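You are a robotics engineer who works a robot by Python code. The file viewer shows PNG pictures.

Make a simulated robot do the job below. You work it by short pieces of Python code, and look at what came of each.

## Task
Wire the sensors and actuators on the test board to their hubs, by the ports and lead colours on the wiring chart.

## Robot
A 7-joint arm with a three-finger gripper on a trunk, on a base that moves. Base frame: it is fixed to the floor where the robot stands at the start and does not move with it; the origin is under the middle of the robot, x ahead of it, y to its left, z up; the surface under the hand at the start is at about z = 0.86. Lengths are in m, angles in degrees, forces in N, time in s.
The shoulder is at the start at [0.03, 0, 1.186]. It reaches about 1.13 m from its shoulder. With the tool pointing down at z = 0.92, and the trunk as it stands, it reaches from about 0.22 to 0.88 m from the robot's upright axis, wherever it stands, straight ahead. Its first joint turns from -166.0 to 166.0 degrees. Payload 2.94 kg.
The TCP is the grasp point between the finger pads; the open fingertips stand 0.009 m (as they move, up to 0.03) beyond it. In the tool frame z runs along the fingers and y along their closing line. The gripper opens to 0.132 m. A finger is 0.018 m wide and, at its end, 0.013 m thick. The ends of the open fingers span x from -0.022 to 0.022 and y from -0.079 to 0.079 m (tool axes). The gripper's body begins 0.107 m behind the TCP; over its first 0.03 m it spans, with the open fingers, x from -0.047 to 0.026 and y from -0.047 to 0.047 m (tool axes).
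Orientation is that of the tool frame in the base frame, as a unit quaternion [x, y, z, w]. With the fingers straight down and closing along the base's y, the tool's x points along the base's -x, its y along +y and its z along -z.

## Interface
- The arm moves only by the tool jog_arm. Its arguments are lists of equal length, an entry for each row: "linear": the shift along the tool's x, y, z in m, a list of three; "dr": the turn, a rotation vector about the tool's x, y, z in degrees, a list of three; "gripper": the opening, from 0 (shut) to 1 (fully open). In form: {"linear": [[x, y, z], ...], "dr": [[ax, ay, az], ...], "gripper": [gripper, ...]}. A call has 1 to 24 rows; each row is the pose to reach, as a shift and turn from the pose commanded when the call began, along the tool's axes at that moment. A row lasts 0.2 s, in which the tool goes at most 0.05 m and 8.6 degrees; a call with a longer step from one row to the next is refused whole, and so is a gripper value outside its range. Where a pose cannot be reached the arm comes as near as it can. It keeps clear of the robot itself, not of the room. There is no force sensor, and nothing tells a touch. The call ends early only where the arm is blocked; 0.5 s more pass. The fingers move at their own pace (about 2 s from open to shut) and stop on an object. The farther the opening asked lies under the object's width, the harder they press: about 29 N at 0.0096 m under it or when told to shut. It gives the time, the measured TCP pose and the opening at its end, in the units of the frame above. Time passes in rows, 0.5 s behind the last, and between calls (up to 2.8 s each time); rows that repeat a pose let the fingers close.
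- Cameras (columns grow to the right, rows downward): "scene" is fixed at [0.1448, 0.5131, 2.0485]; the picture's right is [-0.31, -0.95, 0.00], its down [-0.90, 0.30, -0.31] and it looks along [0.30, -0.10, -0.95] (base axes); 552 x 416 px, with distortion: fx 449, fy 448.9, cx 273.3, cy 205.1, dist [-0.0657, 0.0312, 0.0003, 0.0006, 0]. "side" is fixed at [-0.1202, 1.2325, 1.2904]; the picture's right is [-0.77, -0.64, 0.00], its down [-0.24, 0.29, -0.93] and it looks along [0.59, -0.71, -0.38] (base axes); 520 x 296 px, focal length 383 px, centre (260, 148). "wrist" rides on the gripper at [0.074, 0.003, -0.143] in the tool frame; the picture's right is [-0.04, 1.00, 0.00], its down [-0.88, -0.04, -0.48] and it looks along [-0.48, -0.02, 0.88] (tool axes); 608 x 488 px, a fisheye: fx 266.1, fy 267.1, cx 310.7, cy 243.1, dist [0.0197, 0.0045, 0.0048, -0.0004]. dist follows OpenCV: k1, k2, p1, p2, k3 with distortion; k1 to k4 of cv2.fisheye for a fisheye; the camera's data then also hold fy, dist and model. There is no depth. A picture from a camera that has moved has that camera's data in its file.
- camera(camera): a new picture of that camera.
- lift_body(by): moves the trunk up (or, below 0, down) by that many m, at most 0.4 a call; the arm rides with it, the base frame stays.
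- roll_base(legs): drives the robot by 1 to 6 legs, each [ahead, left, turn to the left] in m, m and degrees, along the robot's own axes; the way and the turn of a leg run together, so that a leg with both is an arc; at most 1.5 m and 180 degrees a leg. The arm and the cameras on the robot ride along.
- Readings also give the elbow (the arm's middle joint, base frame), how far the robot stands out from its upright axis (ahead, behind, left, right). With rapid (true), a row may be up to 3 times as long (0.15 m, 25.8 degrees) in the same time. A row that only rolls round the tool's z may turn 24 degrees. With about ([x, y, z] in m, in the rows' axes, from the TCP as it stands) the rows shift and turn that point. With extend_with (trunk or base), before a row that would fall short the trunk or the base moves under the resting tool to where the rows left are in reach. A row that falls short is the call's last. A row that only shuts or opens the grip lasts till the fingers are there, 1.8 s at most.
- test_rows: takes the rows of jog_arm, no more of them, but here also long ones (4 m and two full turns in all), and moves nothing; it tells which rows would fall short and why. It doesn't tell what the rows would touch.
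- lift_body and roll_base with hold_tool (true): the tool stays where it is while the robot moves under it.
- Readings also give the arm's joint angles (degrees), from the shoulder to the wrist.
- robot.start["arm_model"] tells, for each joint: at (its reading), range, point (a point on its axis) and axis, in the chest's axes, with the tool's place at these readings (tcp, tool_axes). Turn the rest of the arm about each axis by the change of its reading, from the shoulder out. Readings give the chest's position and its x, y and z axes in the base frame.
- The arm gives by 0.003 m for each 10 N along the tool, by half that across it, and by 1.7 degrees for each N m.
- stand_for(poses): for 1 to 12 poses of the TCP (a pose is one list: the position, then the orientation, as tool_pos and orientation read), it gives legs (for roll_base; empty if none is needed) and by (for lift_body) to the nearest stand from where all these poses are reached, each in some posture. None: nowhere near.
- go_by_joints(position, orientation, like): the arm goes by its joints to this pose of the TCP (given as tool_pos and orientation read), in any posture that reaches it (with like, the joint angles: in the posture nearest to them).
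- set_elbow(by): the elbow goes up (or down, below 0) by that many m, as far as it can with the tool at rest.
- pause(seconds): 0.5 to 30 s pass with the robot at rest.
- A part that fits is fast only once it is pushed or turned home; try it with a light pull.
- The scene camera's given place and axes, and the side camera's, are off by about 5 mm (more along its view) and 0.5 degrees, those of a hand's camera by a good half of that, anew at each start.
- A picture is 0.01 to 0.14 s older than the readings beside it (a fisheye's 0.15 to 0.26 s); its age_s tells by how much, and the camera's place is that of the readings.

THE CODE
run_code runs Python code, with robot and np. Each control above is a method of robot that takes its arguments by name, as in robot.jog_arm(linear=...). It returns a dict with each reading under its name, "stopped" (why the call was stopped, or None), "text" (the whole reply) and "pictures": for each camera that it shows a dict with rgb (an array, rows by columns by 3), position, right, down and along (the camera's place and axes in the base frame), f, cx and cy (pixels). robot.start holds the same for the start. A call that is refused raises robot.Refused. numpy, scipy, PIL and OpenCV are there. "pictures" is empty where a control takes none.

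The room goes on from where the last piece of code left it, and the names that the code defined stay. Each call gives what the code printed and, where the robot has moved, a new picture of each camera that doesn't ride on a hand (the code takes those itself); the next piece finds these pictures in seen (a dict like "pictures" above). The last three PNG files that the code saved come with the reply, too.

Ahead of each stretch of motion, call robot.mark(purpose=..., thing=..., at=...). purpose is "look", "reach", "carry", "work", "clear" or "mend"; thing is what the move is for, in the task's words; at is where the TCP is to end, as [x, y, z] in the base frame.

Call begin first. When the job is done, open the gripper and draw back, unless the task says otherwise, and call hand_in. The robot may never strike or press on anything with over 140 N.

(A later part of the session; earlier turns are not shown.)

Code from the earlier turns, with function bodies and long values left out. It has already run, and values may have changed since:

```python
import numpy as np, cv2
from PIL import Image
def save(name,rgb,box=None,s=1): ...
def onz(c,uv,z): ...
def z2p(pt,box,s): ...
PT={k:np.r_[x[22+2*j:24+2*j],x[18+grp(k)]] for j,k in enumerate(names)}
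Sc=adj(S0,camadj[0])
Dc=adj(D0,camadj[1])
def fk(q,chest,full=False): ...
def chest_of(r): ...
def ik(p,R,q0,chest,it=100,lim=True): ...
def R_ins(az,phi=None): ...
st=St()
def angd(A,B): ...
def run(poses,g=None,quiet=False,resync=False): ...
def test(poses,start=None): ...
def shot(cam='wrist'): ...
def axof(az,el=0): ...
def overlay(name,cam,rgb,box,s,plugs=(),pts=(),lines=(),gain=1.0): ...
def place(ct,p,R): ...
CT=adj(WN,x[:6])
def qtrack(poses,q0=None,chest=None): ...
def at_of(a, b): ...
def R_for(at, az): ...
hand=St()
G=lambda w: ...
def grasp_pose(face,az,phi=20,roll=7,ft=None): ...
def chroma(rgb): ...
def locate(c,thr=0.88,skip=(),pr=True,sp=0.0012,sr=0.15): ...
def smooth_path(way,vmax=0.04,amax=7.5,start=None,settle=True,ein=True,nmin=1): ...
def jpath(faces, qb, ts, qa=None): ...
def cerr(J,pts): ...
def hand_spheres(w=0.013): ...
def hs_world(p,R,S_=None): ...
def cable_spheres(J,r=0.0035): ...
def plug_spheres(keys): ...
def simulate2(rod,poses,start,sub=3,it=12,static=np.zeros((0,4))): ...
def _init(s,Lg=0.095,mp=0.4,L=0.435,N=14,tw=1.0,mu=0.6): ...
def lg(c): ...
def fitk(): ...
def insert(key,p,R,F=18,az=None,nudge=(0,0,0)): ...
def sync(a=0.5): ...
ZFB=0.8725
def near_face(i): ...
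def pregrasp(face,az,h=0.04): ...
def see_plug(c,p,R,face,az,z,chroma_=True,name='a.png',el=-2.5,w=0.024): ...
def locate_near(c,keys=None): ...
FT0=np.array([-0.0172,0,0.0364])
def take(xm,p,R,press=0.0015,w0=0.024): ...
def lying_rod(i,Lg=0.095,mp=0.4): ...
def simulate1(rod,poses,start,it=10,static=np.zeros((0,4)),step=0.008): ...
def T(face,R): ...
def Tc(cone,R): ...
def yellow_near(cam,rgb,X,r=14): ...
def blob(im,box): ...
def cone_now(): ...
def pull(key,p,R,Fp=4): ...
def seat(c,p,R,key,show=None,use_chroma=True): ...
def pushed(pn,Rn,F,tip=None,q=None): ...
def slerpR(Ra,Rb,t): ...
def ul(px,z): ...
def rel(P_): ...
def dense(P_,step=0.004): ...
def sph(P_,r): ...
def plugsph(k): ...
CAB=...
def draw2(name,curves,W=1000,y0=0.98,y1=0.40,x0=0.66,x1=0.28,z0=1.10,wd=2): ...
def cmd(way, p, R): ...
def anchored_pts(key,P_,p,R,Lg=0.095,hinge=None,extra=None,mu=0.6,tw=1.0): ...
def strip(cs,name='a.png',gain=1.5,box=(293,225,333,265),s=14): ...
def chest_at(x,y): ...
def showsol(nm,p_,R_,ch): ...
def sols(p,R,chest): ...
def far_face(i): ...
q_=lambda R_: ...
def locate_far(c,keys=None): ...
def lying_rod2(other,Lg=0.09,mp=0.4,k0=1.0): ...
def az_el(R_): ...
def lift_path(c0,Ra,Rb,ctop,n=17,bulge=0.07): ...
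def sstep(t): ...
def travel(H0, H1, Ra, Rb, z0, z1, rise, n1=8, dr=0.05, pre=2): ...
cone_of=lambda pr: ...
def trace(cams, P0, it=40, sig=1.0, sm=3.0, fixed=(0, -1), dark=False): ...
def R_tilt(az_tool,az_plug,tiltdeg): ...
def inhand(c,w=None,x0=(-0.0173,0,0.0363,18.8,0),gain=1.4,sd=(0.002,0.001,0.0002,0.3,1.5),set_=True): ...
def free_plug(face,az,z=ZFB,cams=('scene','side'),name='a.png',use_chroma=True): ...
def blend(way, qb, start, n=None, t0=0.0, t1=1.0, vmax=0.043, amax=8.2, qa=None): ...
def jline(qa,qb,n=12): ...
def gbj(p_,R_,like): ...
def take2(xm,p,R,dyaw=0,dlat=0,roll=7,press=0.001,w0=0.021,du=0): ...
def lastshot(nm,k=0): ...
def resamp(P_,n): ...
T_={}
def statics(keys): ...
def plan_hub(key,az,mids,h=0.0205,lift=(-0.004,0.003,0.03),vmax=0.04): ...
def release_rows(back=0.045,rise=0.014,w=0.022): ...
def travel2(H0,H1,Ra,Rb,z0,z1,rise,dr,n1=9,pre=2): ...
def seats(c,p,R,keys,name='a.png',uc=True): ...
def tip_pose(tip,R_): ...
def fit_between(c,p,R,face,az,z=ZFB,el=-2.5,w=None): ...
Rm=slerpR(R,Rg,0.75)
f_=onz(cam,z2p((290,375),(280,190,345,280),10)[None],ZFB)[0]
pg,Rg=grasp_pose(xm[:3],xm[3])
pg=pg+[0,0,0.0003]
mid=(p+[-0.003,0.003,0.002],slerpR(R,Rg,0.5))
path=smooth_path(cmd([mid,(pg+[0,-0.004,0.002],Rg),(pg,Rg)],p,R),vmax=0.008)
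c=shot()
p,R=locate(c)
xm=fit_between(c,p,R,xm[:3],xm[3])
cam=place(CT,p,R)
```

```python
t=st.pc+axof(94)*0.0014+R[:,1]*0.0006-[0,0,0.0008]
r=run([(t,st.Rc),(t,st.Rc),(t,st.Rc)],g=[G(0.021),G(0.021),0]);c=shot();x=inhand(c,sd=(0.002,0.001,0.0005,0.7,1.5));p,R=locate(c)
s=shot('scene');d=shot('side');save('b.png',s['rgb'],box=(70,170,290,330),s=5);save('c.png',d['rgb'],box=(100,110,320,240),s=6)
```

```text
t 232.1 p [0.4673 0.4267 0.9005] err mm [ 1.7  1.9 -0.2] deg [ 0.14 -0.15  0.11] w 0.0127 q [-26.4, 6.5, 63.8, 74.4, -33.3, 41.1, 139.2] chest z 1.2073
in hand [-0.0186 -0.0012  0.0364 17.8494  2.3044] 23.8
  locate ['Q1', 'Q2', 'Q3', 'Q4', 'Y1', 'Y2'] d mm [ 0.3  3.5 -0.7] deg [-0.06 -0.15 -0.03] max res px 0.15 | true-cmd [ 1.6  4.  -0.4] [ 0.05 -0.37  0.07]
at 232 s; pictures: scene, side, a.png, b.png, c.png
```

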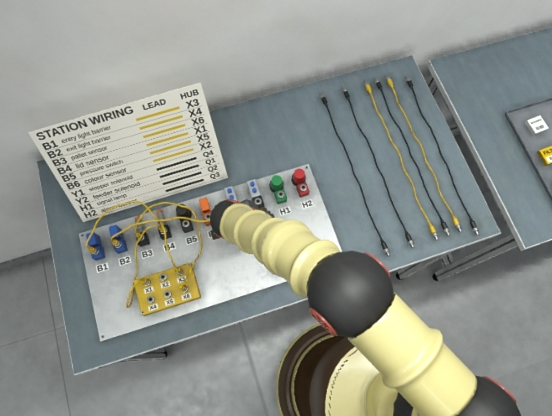

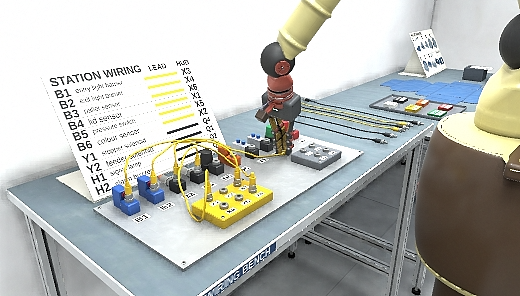

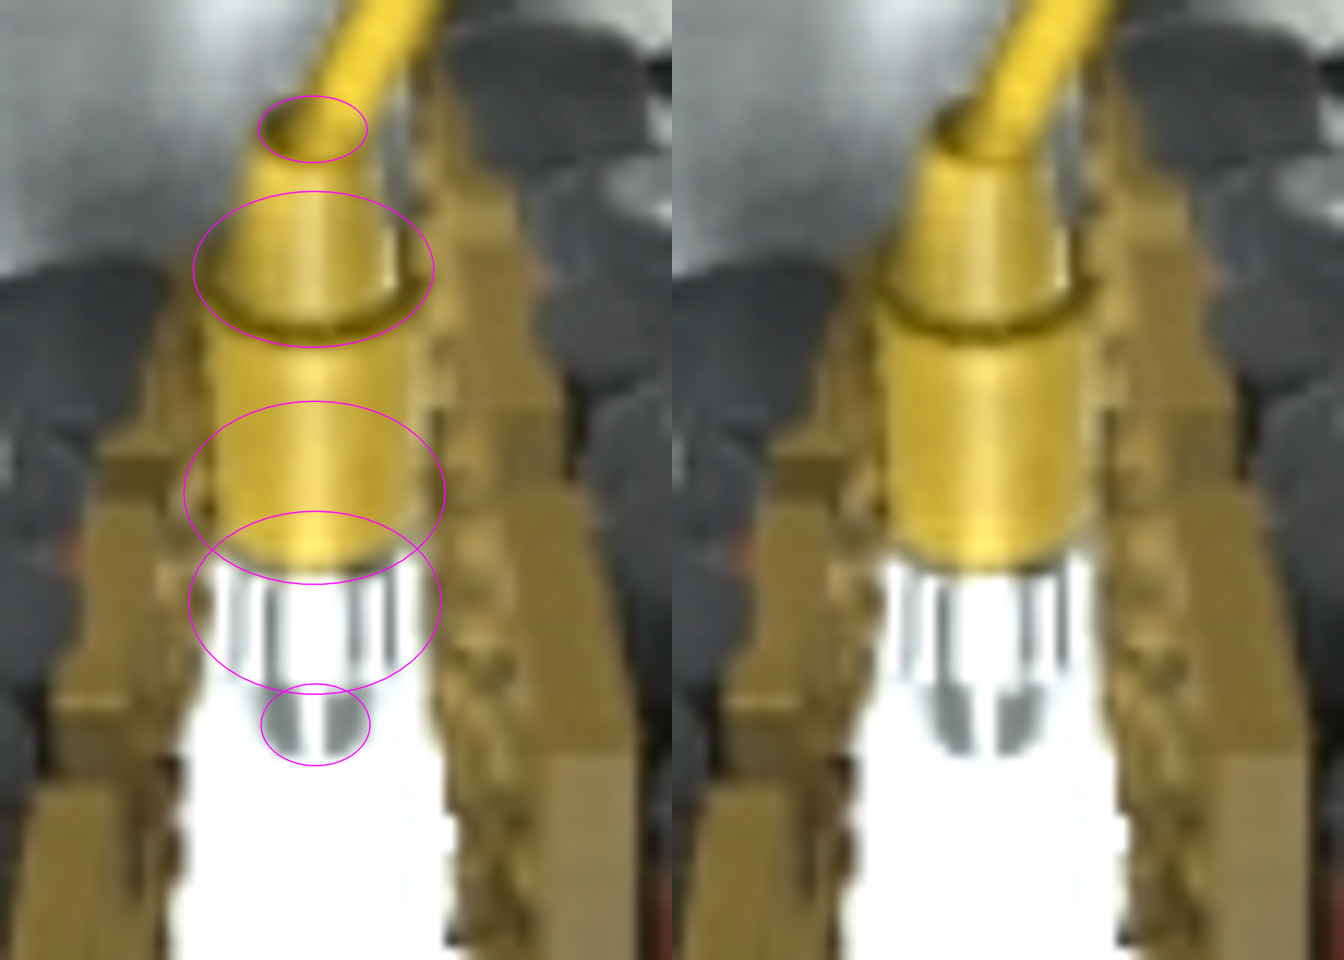

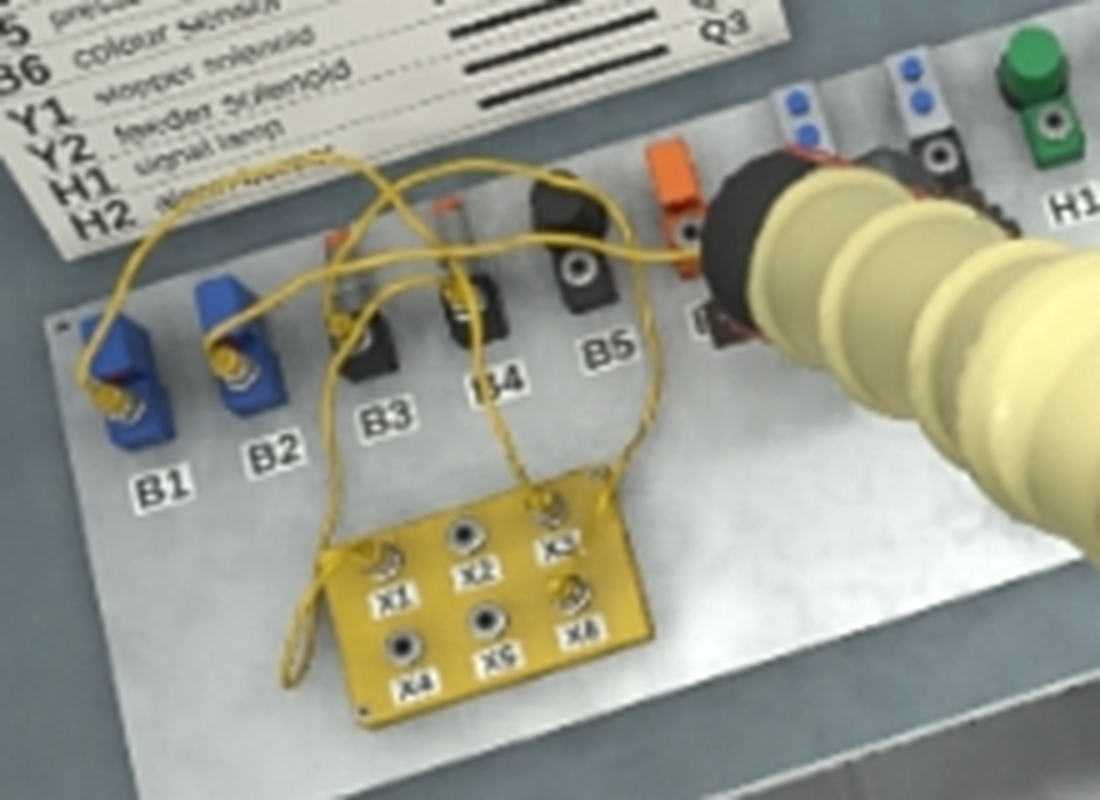

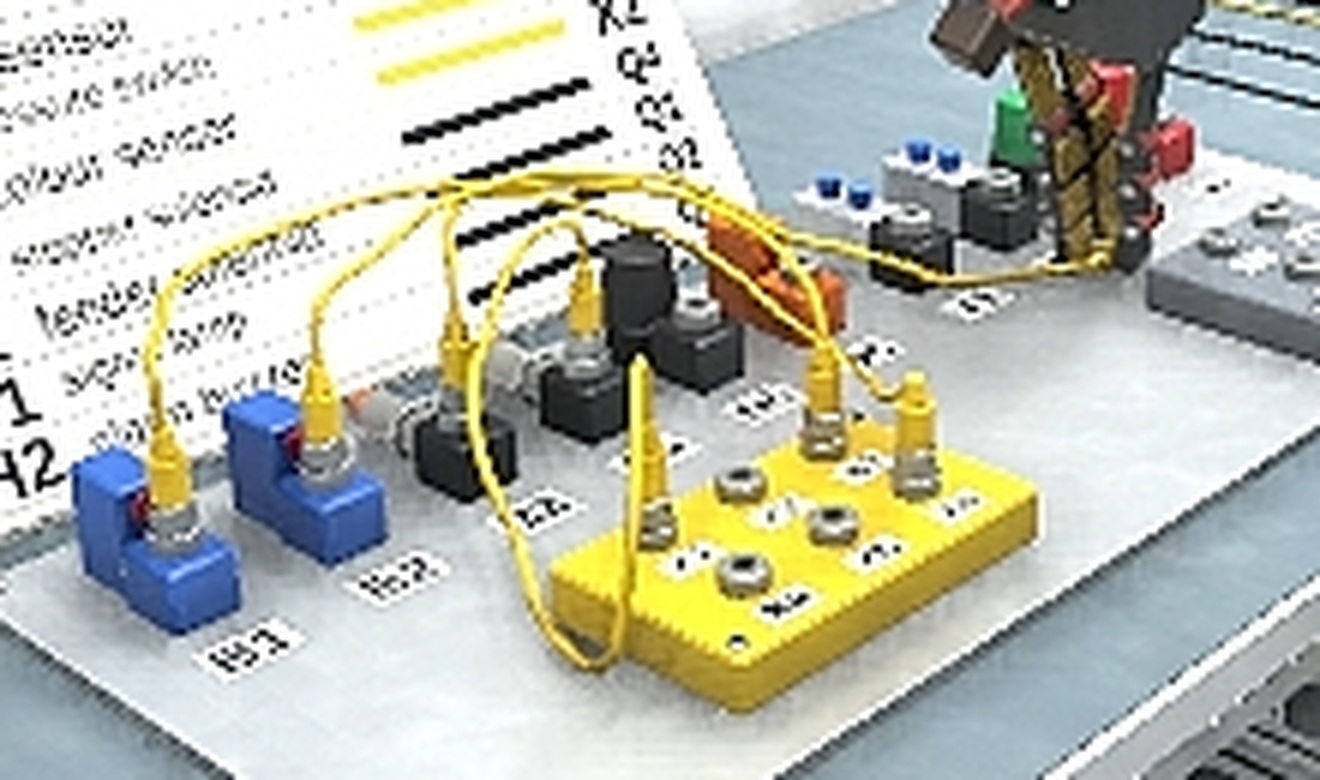

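```python
hand.ft=np.array([-0.0183,-0.0011,0.0363]);hand.at=at_of(18.3,2.1)
cams=[(Sc,s['rgb']),(Dc,d['rgb'])]
G3=[(0.532,0.878,.9375),(0.54,0.872,.968),(0.575,0.83,.975),(0.595,0.77,.975),(0.565,0.715,.98),(0.51,0.69,.985),(0.45,0.683,.985),(0.417,0.68,.965),(0.412,0.679,.9355)]
CAB[3]=dense(G3);stat=statics([0,1,3])
overlay('a.png',Sc,s['rgb'],(70,170,290,330),4,lines=[CAB[k] for k in(0,1,3)])
f0=p+R@hand.ft;ch=chest_of(st.r)
wA=[T(f0+[0,0.004,0.03],R),T((0.45,0.53,1.10),R_ins(75,78))];pA=smooth_path(wA,vmax=0.045,start=(p,R));qa=qtrack(pA)[-1,:7]
eB=T((0.45,0.96,1.12),R_ins(-10,28));qb,e=ik(*eB,[-68,45,30,50,95,-60,140],ch);print(len(pA),qa.round(),qb.round(),e)
pB=[fk(qa+(qb-qa)*t,ch) for t in np.linspace(0,1,15)[1:]]
A_=PT['B2']+[0,0,.0375]
print(np.round([np.r_[cone_of(x),np.linalg.norm(cone_of(x)-A_),az_el(x[1]),np.degrees(np.arctan2(x[1][1,2],x[1][0,2]))] for x in pB],2))
Rd=R_for(hand.at,4);pC=smooth_path([T((0.375,0.84,1.03),R_ins(0,20)),T(PT['X4']+[-0.004,0,0.075],Rd),T(PT['X4']+[0,0,0.021],Rd)],start=pB[-1]);print(np.round(qtrack(pC,qb)[::3]))
P5=T_[5][1:-1].copy();P5[-2:,0]=[0.503,0.487]
outs=[]
for Lg in(0.09,0.11):
    rd=anchored_pts('B2',P5,p,R,Lg=Lg,hinge='held',extra=stat);outs.append(simulate2(rd,pA+pB+pC,(p,R),static=stat))
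draw2('b.png',[CAB[0],CAB[1],CAB[3]]+[o[-1] for o in outs],y0=1.0);draw2('c.png',outs[1][6::3],y0=1.05,z0=1.3)
```

```text
9 [-23.  -8.  49.  79.  12.  53. 121.] [-72.  43.  22.  52. 112. -71. 111.] 1.0858312113667179e-07
[[  0.49   0.64   1.13   0.27  73.55  39.85  64.15]
 [  0.53   0.71   1.15   0.24  74.29  48.89  59.35]
 [  0.55   0.77   1.18   0.25  74.75  57.34  55.75]
 [  0.57   0.83   1.2    0.27  74.84  65.11  52.19]
 [  0.59   0.87   1.23   0.3   74.32  72.12  48.26]
 [  0.6    0.91   1.25   0.33  72.54  78.28  43.79]
 [  0.61   0.93   1.26   0.35  66.98  83.48  38.7 ]
 [  0.61   0.95   1.27   0.37  41.91  87.38  33.02]
 [  0.61   0.97   1.26   0.37 -41.25  87.67  26.82]
 [  0.6    0.97   1.25   0.36 -62.24  85.66  20.2 ]
 [  0.57   0.98   1.24   0.34 -61.3   84.11  13.23]
 [  0.54   0.97   1.21   0.32 -52.57  83.     5.93]
 [  0.5    0.97   1.19   0.29 -38.56  81.86  -1.77]
 [  0.46   0.96   1.16   0.27 -22.28  80.08 -10.  ]]
[[-72.  39.  25.  57. 110. -69. 115.   0.]
 [-75.  25.  39.  75.  95. -65. 137.   0.]
 [-75.  19.  51.  87.  81. -66. 154.   0.]
 [-75.  24.  55.  84.  77. -67. 160.   0.]]
at 232 s; pictures: a.png, b.png, c.png
```

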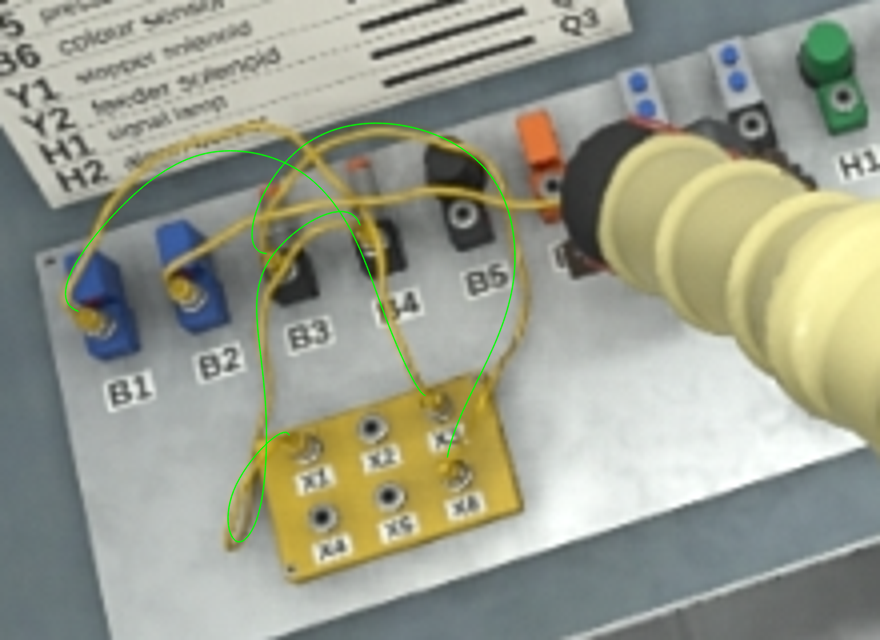

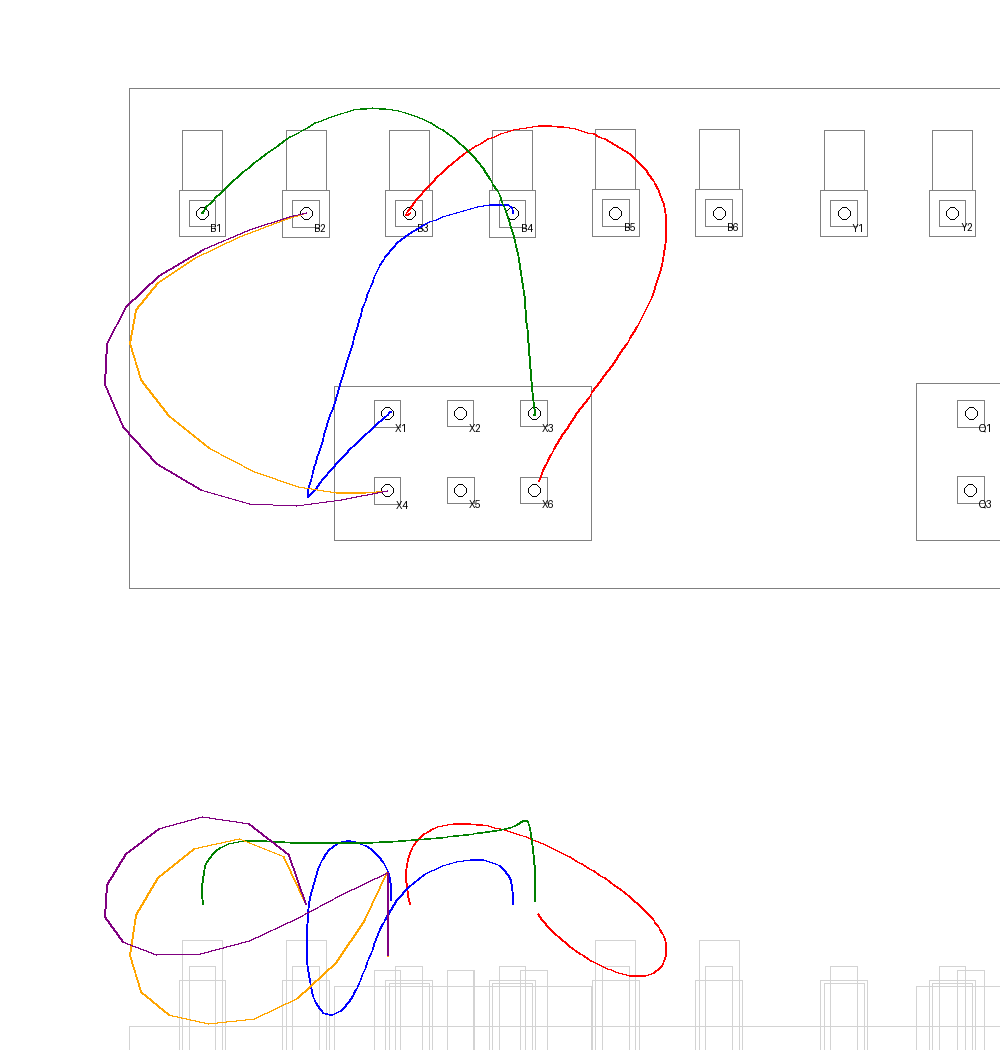

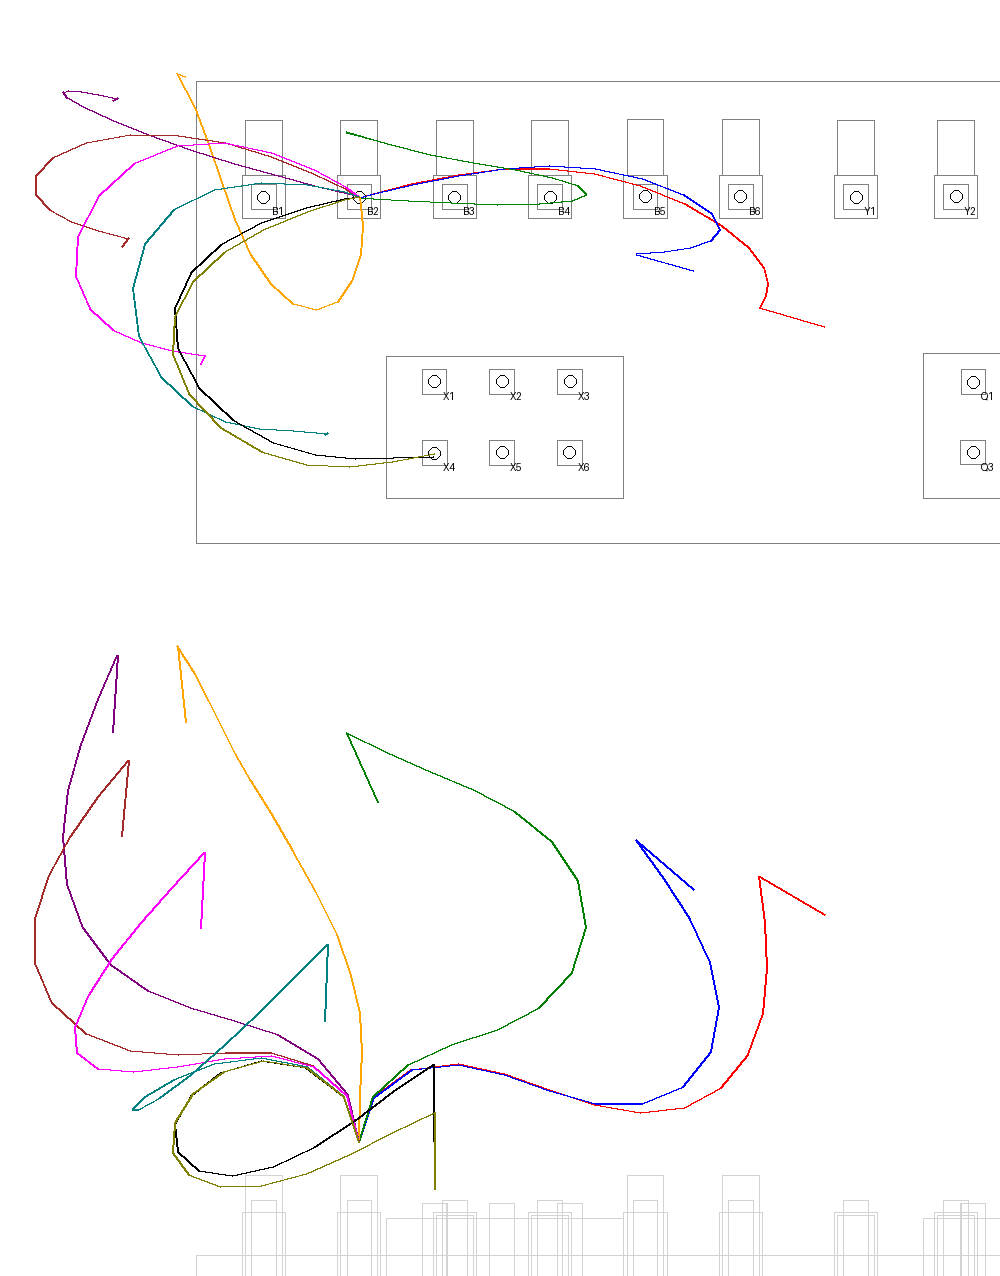

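```python
for a_,e_ in[((0.43,0.52,1.07),(0.39,0.87,1.07)),((0.42,0.52,1.08),(0.38,0.89,1.08))]:
    wA=[T(f0+[0,0.004,0.03],R),T(a_,R_ins(72,80))];pA=smooth_path(wA,vmax=0.045,start=(p,R));qa=qtrack(pA)[-1,:7]
    eB=T(e_,R_ins(-4,24));qb,e=ik(*eB,[-74,25,45,70,95,-65,135],ch);print(len(pA),qa.round(),qb.round(),e)
    pB=[fk(qa+(qb-qa)*t,ch) for t in np.linspace(0,1,15)[1:]]
    print(np.round([np.r_[cone_of(x),np.linalg.norm(cone_of(x)-A_)] for x in pB[::2]],2))
    pC=smooth_path([T(PT['X4']+[-0.006,0.008,0.085],Rd),T(PT['X4']+[0,0,0.021],Rd)],start=pB[-1]);outs=[]
    for Lg in(0.08,0.095,0.11):
        rd=anchored_pts('B2',P5,p,R,Lg=Lg,hinge='held',extra=stat);outs.append(simulate2(rd,pA+pB+pC,(p,R),static=stat))
    draw2('a.png' if a_[0]==0.43 else 'b.png',[CAB[0],CAB[1],CAB[3]]+[o[-1] for o in outs],y0=1.0,W=800)
```

```text
9 [-24. -10.  52.  82.  10.  50. 126.] [-75.  22.  42.  70. 100. -66. 130.] 4.6221076508669164e-08
[[0.46 0.62 1.09 0.26]
 [0.49 0.74 1.11 0.19]
 [0.51 0.83 1.13 0.2 ]
 [0.52 0.88 1.15 0.22]
 [0.51 0.91 1.15 0.24]
 [0.48 0.91 1.14 0.23]
 [0.43 0.89 1.12 0.22]]
9 [-24. -12.  52.  83.  10.  51. 126.] [-76.  24.  40.  68. 102. -67. 128.] 1.286982605125981e-07
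[[0.45 0.62 1.1  0.27]
 [0.49 0.74 1.13 0.21]
 [0.51 0.84 1.15 0.22]
 [0.52 0.9  1.17 0.25]
 [0.51 0.93 1.17 0.26]
 [0.48 0.93 1.16 0.25]
 [0.42 0.91 1.13 0.24]]
at 232 s; pictures: a.png, b.png
```

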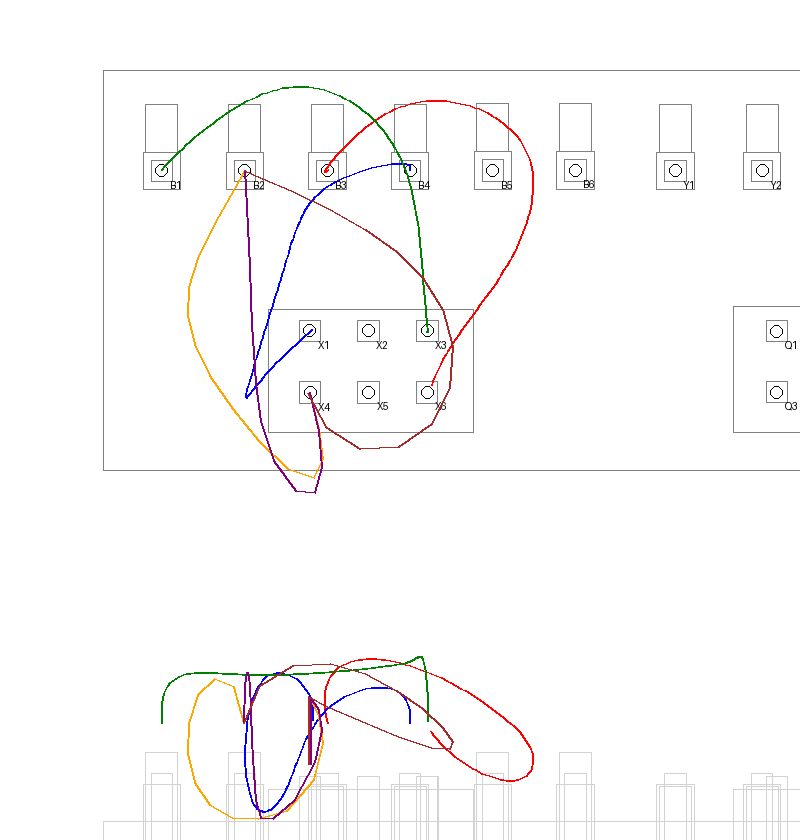

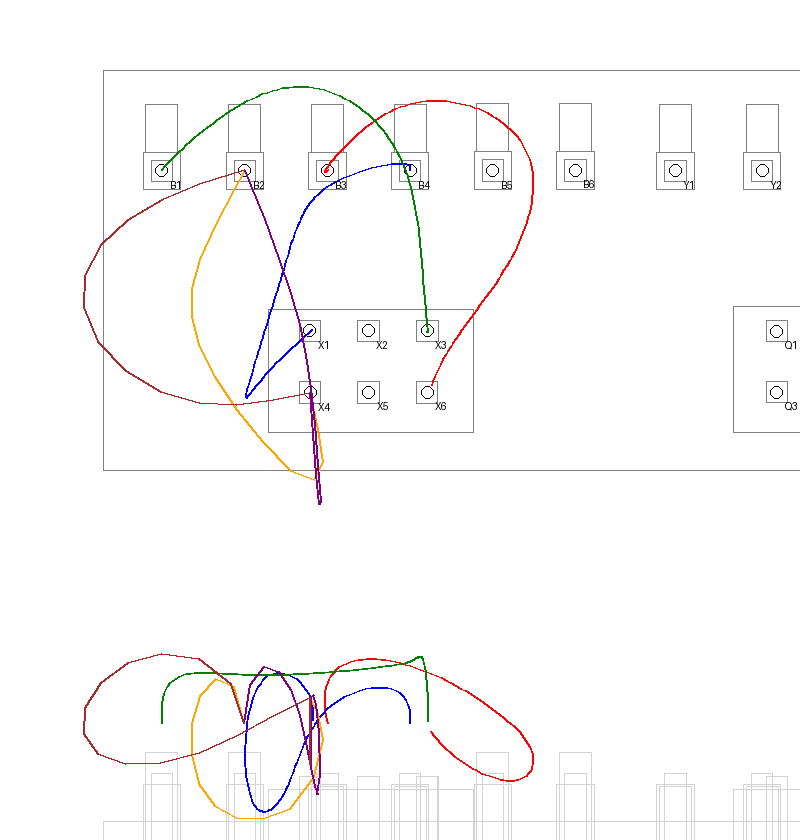

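```python
wA=[T(f0+[0,0.004,0.03],R),T((0.43,0.52,1.09),R_ins(72,80))];pA=smooth_path(wA,vmax=0.045)
robot.mark(purpose='carry',thing='yellow lead from B2 to X4',at=T(PT['X4']+[0,0,0.021],Rd)[0].tolist())
r=run(pA,g=0);sync();qa=np.array(st.r['joint angles']);ch=chest_of(st.r)
eB=T((0.43,0.94,1.11),R_ins(-8,26));qb,e=ik(*eB,[-72,35,30,58,108,-69,117],ch)
pB=[fk(qa+(qb-qa)*t,ch) for t in np.linspace(0,1,15)[1:]];D_=np.array([np.r_[cone_of(x),np.linalg.norm(cone_of(x)-A_)] for x in pB]);print(qb.round(),D_.max(0))
if D_[:,3].max()<0.36: r=gbj(*eB,qb)
c=shot();s=shot('scene');d=shot('side');save('a.png',c['rgb'],s=2);save('b.png',s['rgb'],box=(0,150,260,360),s=4);save('c.png',d['rgb'],box=(20,20,320,260),s=4)
```

```text
t 234.2 p [0.4347 0.5317 1.1278] err mm [ 0.   0.9 -1.1] deg [ 0.08 -0.15 -0.07] w 0.0127 q [-24.0, -11.5, 50.5, 82.6, 9.4, 51.7, 126.4] chest z 1.2073
[-73.  36.  29.  57. 108. -69. 117.] [0.5752 0.9617 1.2367 0.3315]
Traceback (most recent call last):
  File "code158", line 6, in <module>
    if D_[:,3].max()<0.36: r=gbj(*eB,qb)
                             ~~~^^^^^^^^
  File "code128", line 2, in gbj
    r=robot.go_by_joints(position=np.array(p_).tolist(),orientation=Rot.from_matrix(R_).as_quat().tolist(),like=np.array(like).tolist())
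Refused: it found no way there; nothing moved
at 234 s; pictures: scene, side
```

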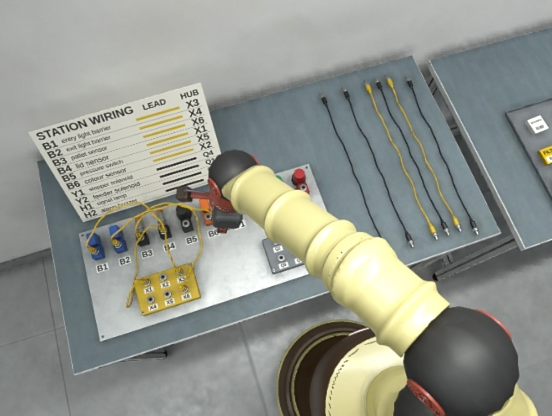

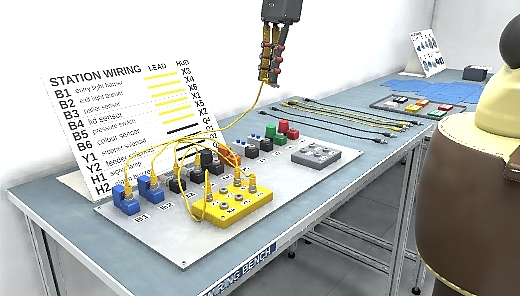

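```python
def dev(pB,a):
    b=pB[-1][0];u=(b-a)/np.linalg.norm(b-a);P_=np.array([x[0] for x in pB]);t=np.clip((P_-a)@u,0,np.linalg.norm(b-a));ts=np.linspace(0,1,len(pB)+1)[1:]
    return np.linalg.norm(P_-a-np.outer(t,u),axis=1).max(),np.linalg.norm(P_-a-np.outer(ts,b-a),axis=1).max()
print(dev(pB,st.pc))
def flip_path(faces,qb,ts,qa=None,it=6):
    qa=np.array(st.r['joint angles']) if qa is None else qa;ch=chest_of(st.r);Q=np.array([qa+(qb-qa)*t for t in ts]);Rend=fk(qb,ch)[1]
    for k in range(it):
        ps=[];q=qa.copy()
        for f,t in zip(faces,ts):
            w_=qa[4:]+(qb[4:]-qa[4:])*t
            for j in range(4):
                R_=fk(np.r_[q[:4],w_],ch)[1];qn,e=ik(*T(f,R_),q,ch,it=30) if j==3 else (None,0)
                if j<3:
                    # arm joints alone bring the plug to its place
                    qq=np.r_[q[:4],w_]
                    for m in range(8):
                        pp,RR,pts_,axs=fk(qq,ch,True);X=pp+RR@hand.ft;J=np.cross(axs[:4],X-pts_[:4]).T;qq[:4]+=np.degrees(J.T@np.linalg.solve(J@J.T+1e-5*np.eye(3),f-X))
                    q=qq
            ps.append(T(f,R_))
        return ps
n=19;v=np.r_[.5,np.ones(n-4),.6,.2,.03];ts=np.cumsum(v)/v.sum()
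f1=st.pc+st.Rc@hand.ft;F_=dense([f1,(0.47,0.66,1.16),(0.50,0.82,1.20),(0.48,0.93,1.17),(0.43,0.95,1.11)],0.001);faces=F_[(ts*(len(F_)-1)).astype(int)]
ps=flip_path(faces,qb,ts);seq=[(st.pc,st.Rc)]+ps
print(max(np.linalg.norm(a[0]-b[0]) for a,b in zip(seq,seq[1:])),max(angd(a[1],b[1]) for a,b in zip(seq,seq[1:])))
print(np.round(qtrack(ps)));print(test(ps))
```

```text
(np.float64(0.16944273585586941), np.float64(0.23022387261993874))
0.03518293770173759 8.674248735627197
[[-24. -13.  51.  83.  12.  48. 126.   0.]
 [-25. -17.  53.  85.  18.  41. 126.   0.]
 [-26. -20.  55.  87.  24.  34. 126.   0.]
 [-28. -23.  57.  88.  29.  27. 126.   0.]
 [-31. -24.  58.  88.  33.  20. 128.   0.]
 [-34. -25.  59.  88.  35.  13. 131.   0.]
 [-37. -22.  56.  89.  34.   5. 137.   0.]
 [-42. -12.  43.  97.  35.  -6. 141.   0.]
 [-46.  -3.  33. 101.  45. -14. 138.   0.]
 [-50.   2.  29. 101.  54. -21. 134.   0.]
 [-54.   8.  26.  98.  63. -28. 132.   0.]
 [-59.  13.  24.  94.  71. -35. 130.   0.]
 [-62.  20.  22.  89.  79. -42. 128.   0.]
 [-66.  26.  20.  83.  86. -49. 126.   0.]
 [-69.  32.  18.  77.  93. -55. 125.   0.]
 [-71.  38.  16.  71. 100. -62. 124.   0.]
 [-73.  41.  15.  68. 105. -66. 123.   0.]
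 [-73.  42.  15.  68. 106. -67. 123.   0.]
 [-73.  42.  15.  67. 106. -68. 123.   0.]]
every row is in reach
at 234 s; pictures: scene, side
```

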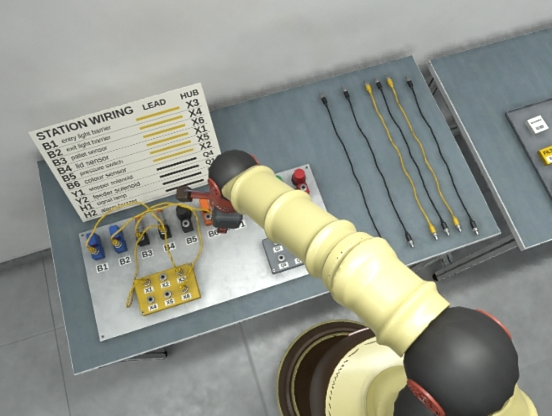

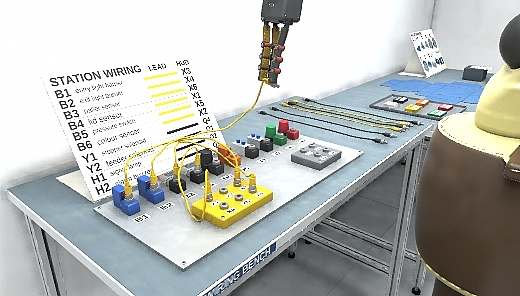

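```python
n=20;v=np.r_[.5,np.ones(n-4),.6,.2,.03];ts=np.cumsum(v)/v.sum()
F_=dense([f1,(0.48,0.66,1.17),(0.525,0.82,1.215),(0.50,0.94,1.18),(0.435,0.955,1.11)],0.001);faces=F_[(ts*(len(F_)-1)).astype(int)]
ps=flip_path(faces,qb,ts);seq=[(st.pc,st.Rc)]+ps
mx=max(angd(a[1],b[1]) for a,b in zip(seq,seq[1:]));tx=test(ps);Q=qtrack(ps);print(mx,tx,Q[-1].round(),np.abs(np.diff(Q[:,:7],axis=0)).max(0).round())
if mx<8.55 and 'every row' in tx and Q[-1,5]<0:
    r=run(ps,g=0);sync()
    c=shot();s=shot('scene');d=shot('side');save('a.png',c['rgb'],s=2);save('b.png',s['rgb'],box=(0,150,260,360),s=4);save('c.png',d['rgb'],box=(20,20,320,260),s=4)
```

```text
8.352864022795668 every row is in reach [-73.  43.  15.  66. 106. -68. 123.   0.] [ 4. 10. 13.  6.  9.  9.  6.]
t 238.5 p [0.4108 0.9555 1.1411] err mm [ 0.9  0.2 -0.9] deg [ 0.23  0.1  -0.13] w 0.0127 q [-73.1, 40.8, 16.9, 66.3, 106.2, -67.6, 123.1] chest z 1.203
at 239 s; pictures: scene, side, a.png, b.png, c.png
```

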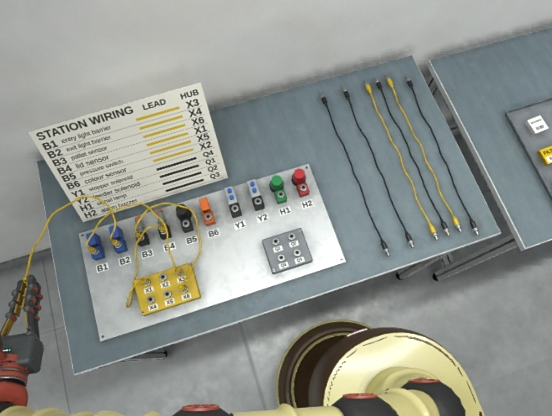

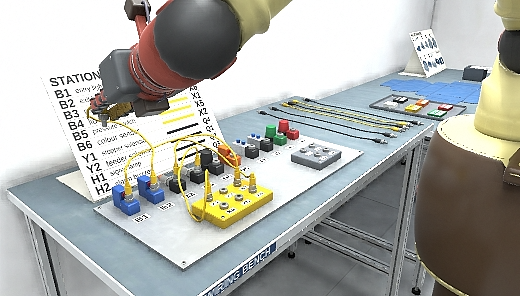

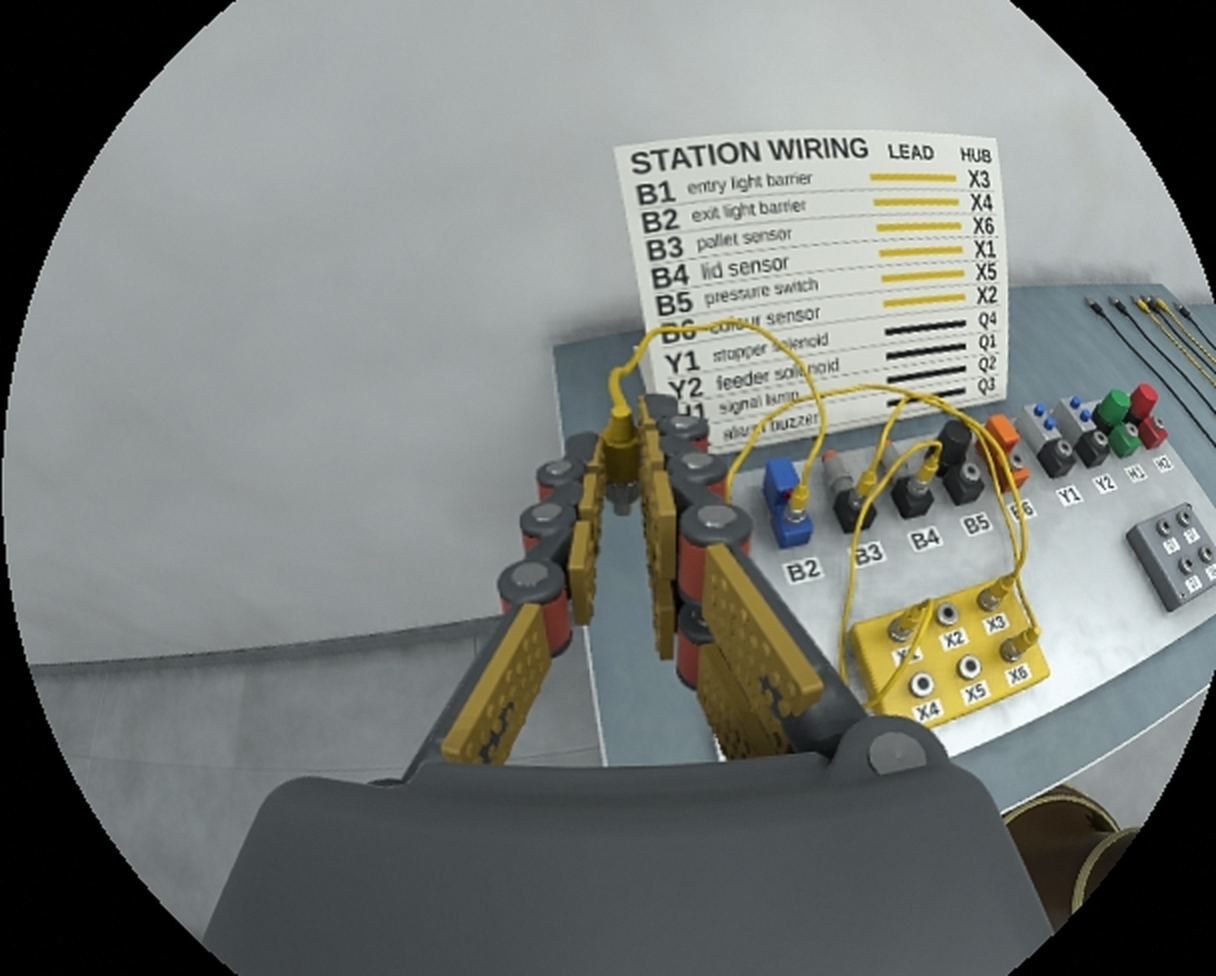

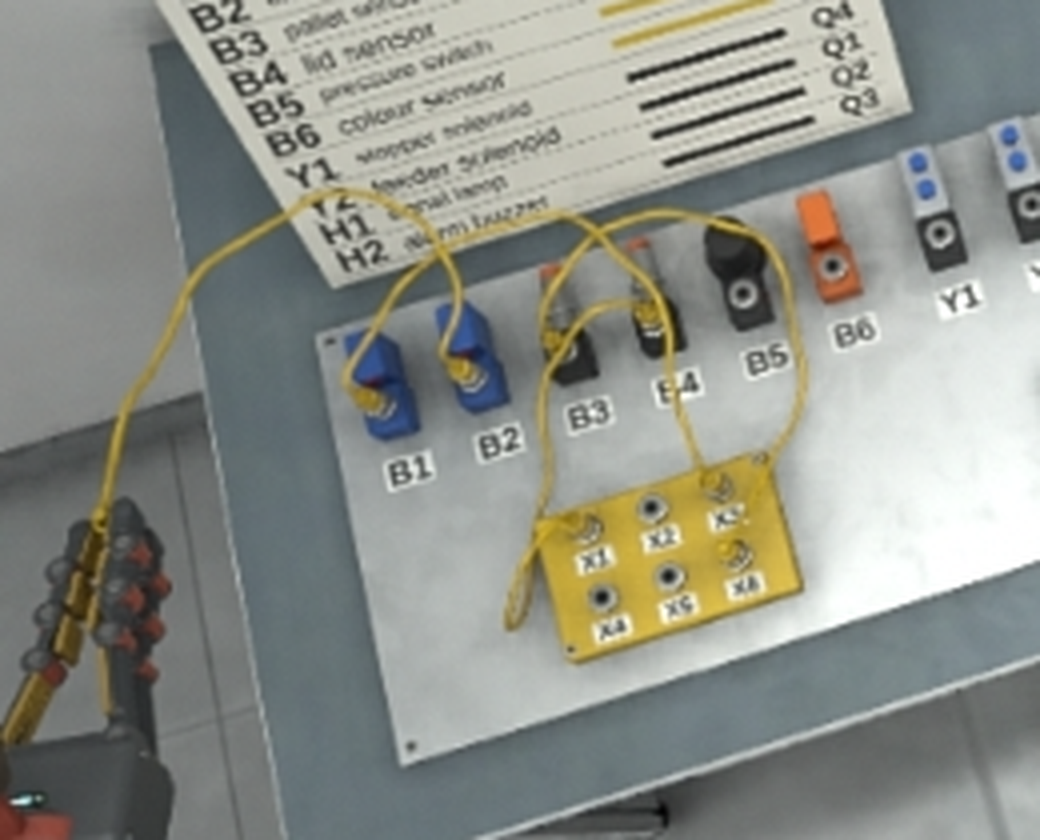

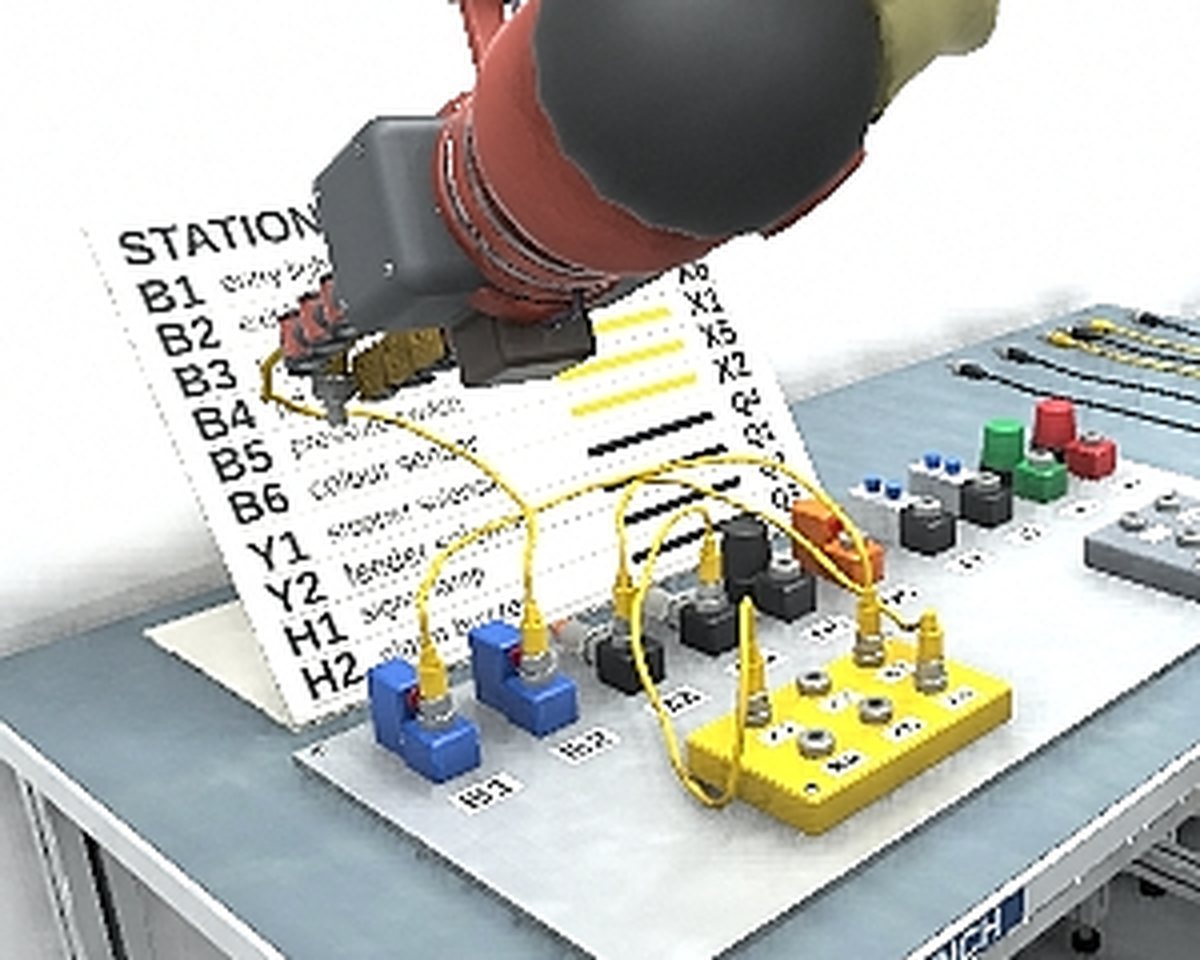

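```python
import inspect
s_=shot('scene');d_=shot('side');c=shot()
save('a.png',s_['rgb'],None,2);save('b.png',d_['rgb'],None,2);save('c.png',c['rgb'],None,1.5)
print(st.r['joint angles'],st.pc)
```

```text
[-73.1, 40.8, 16.9, 66.3, 106.2, -67.6, 123.1] [0.4103 0.9554 1.1415]
at 239 s; pictures: a.png, b.png, c.png
```

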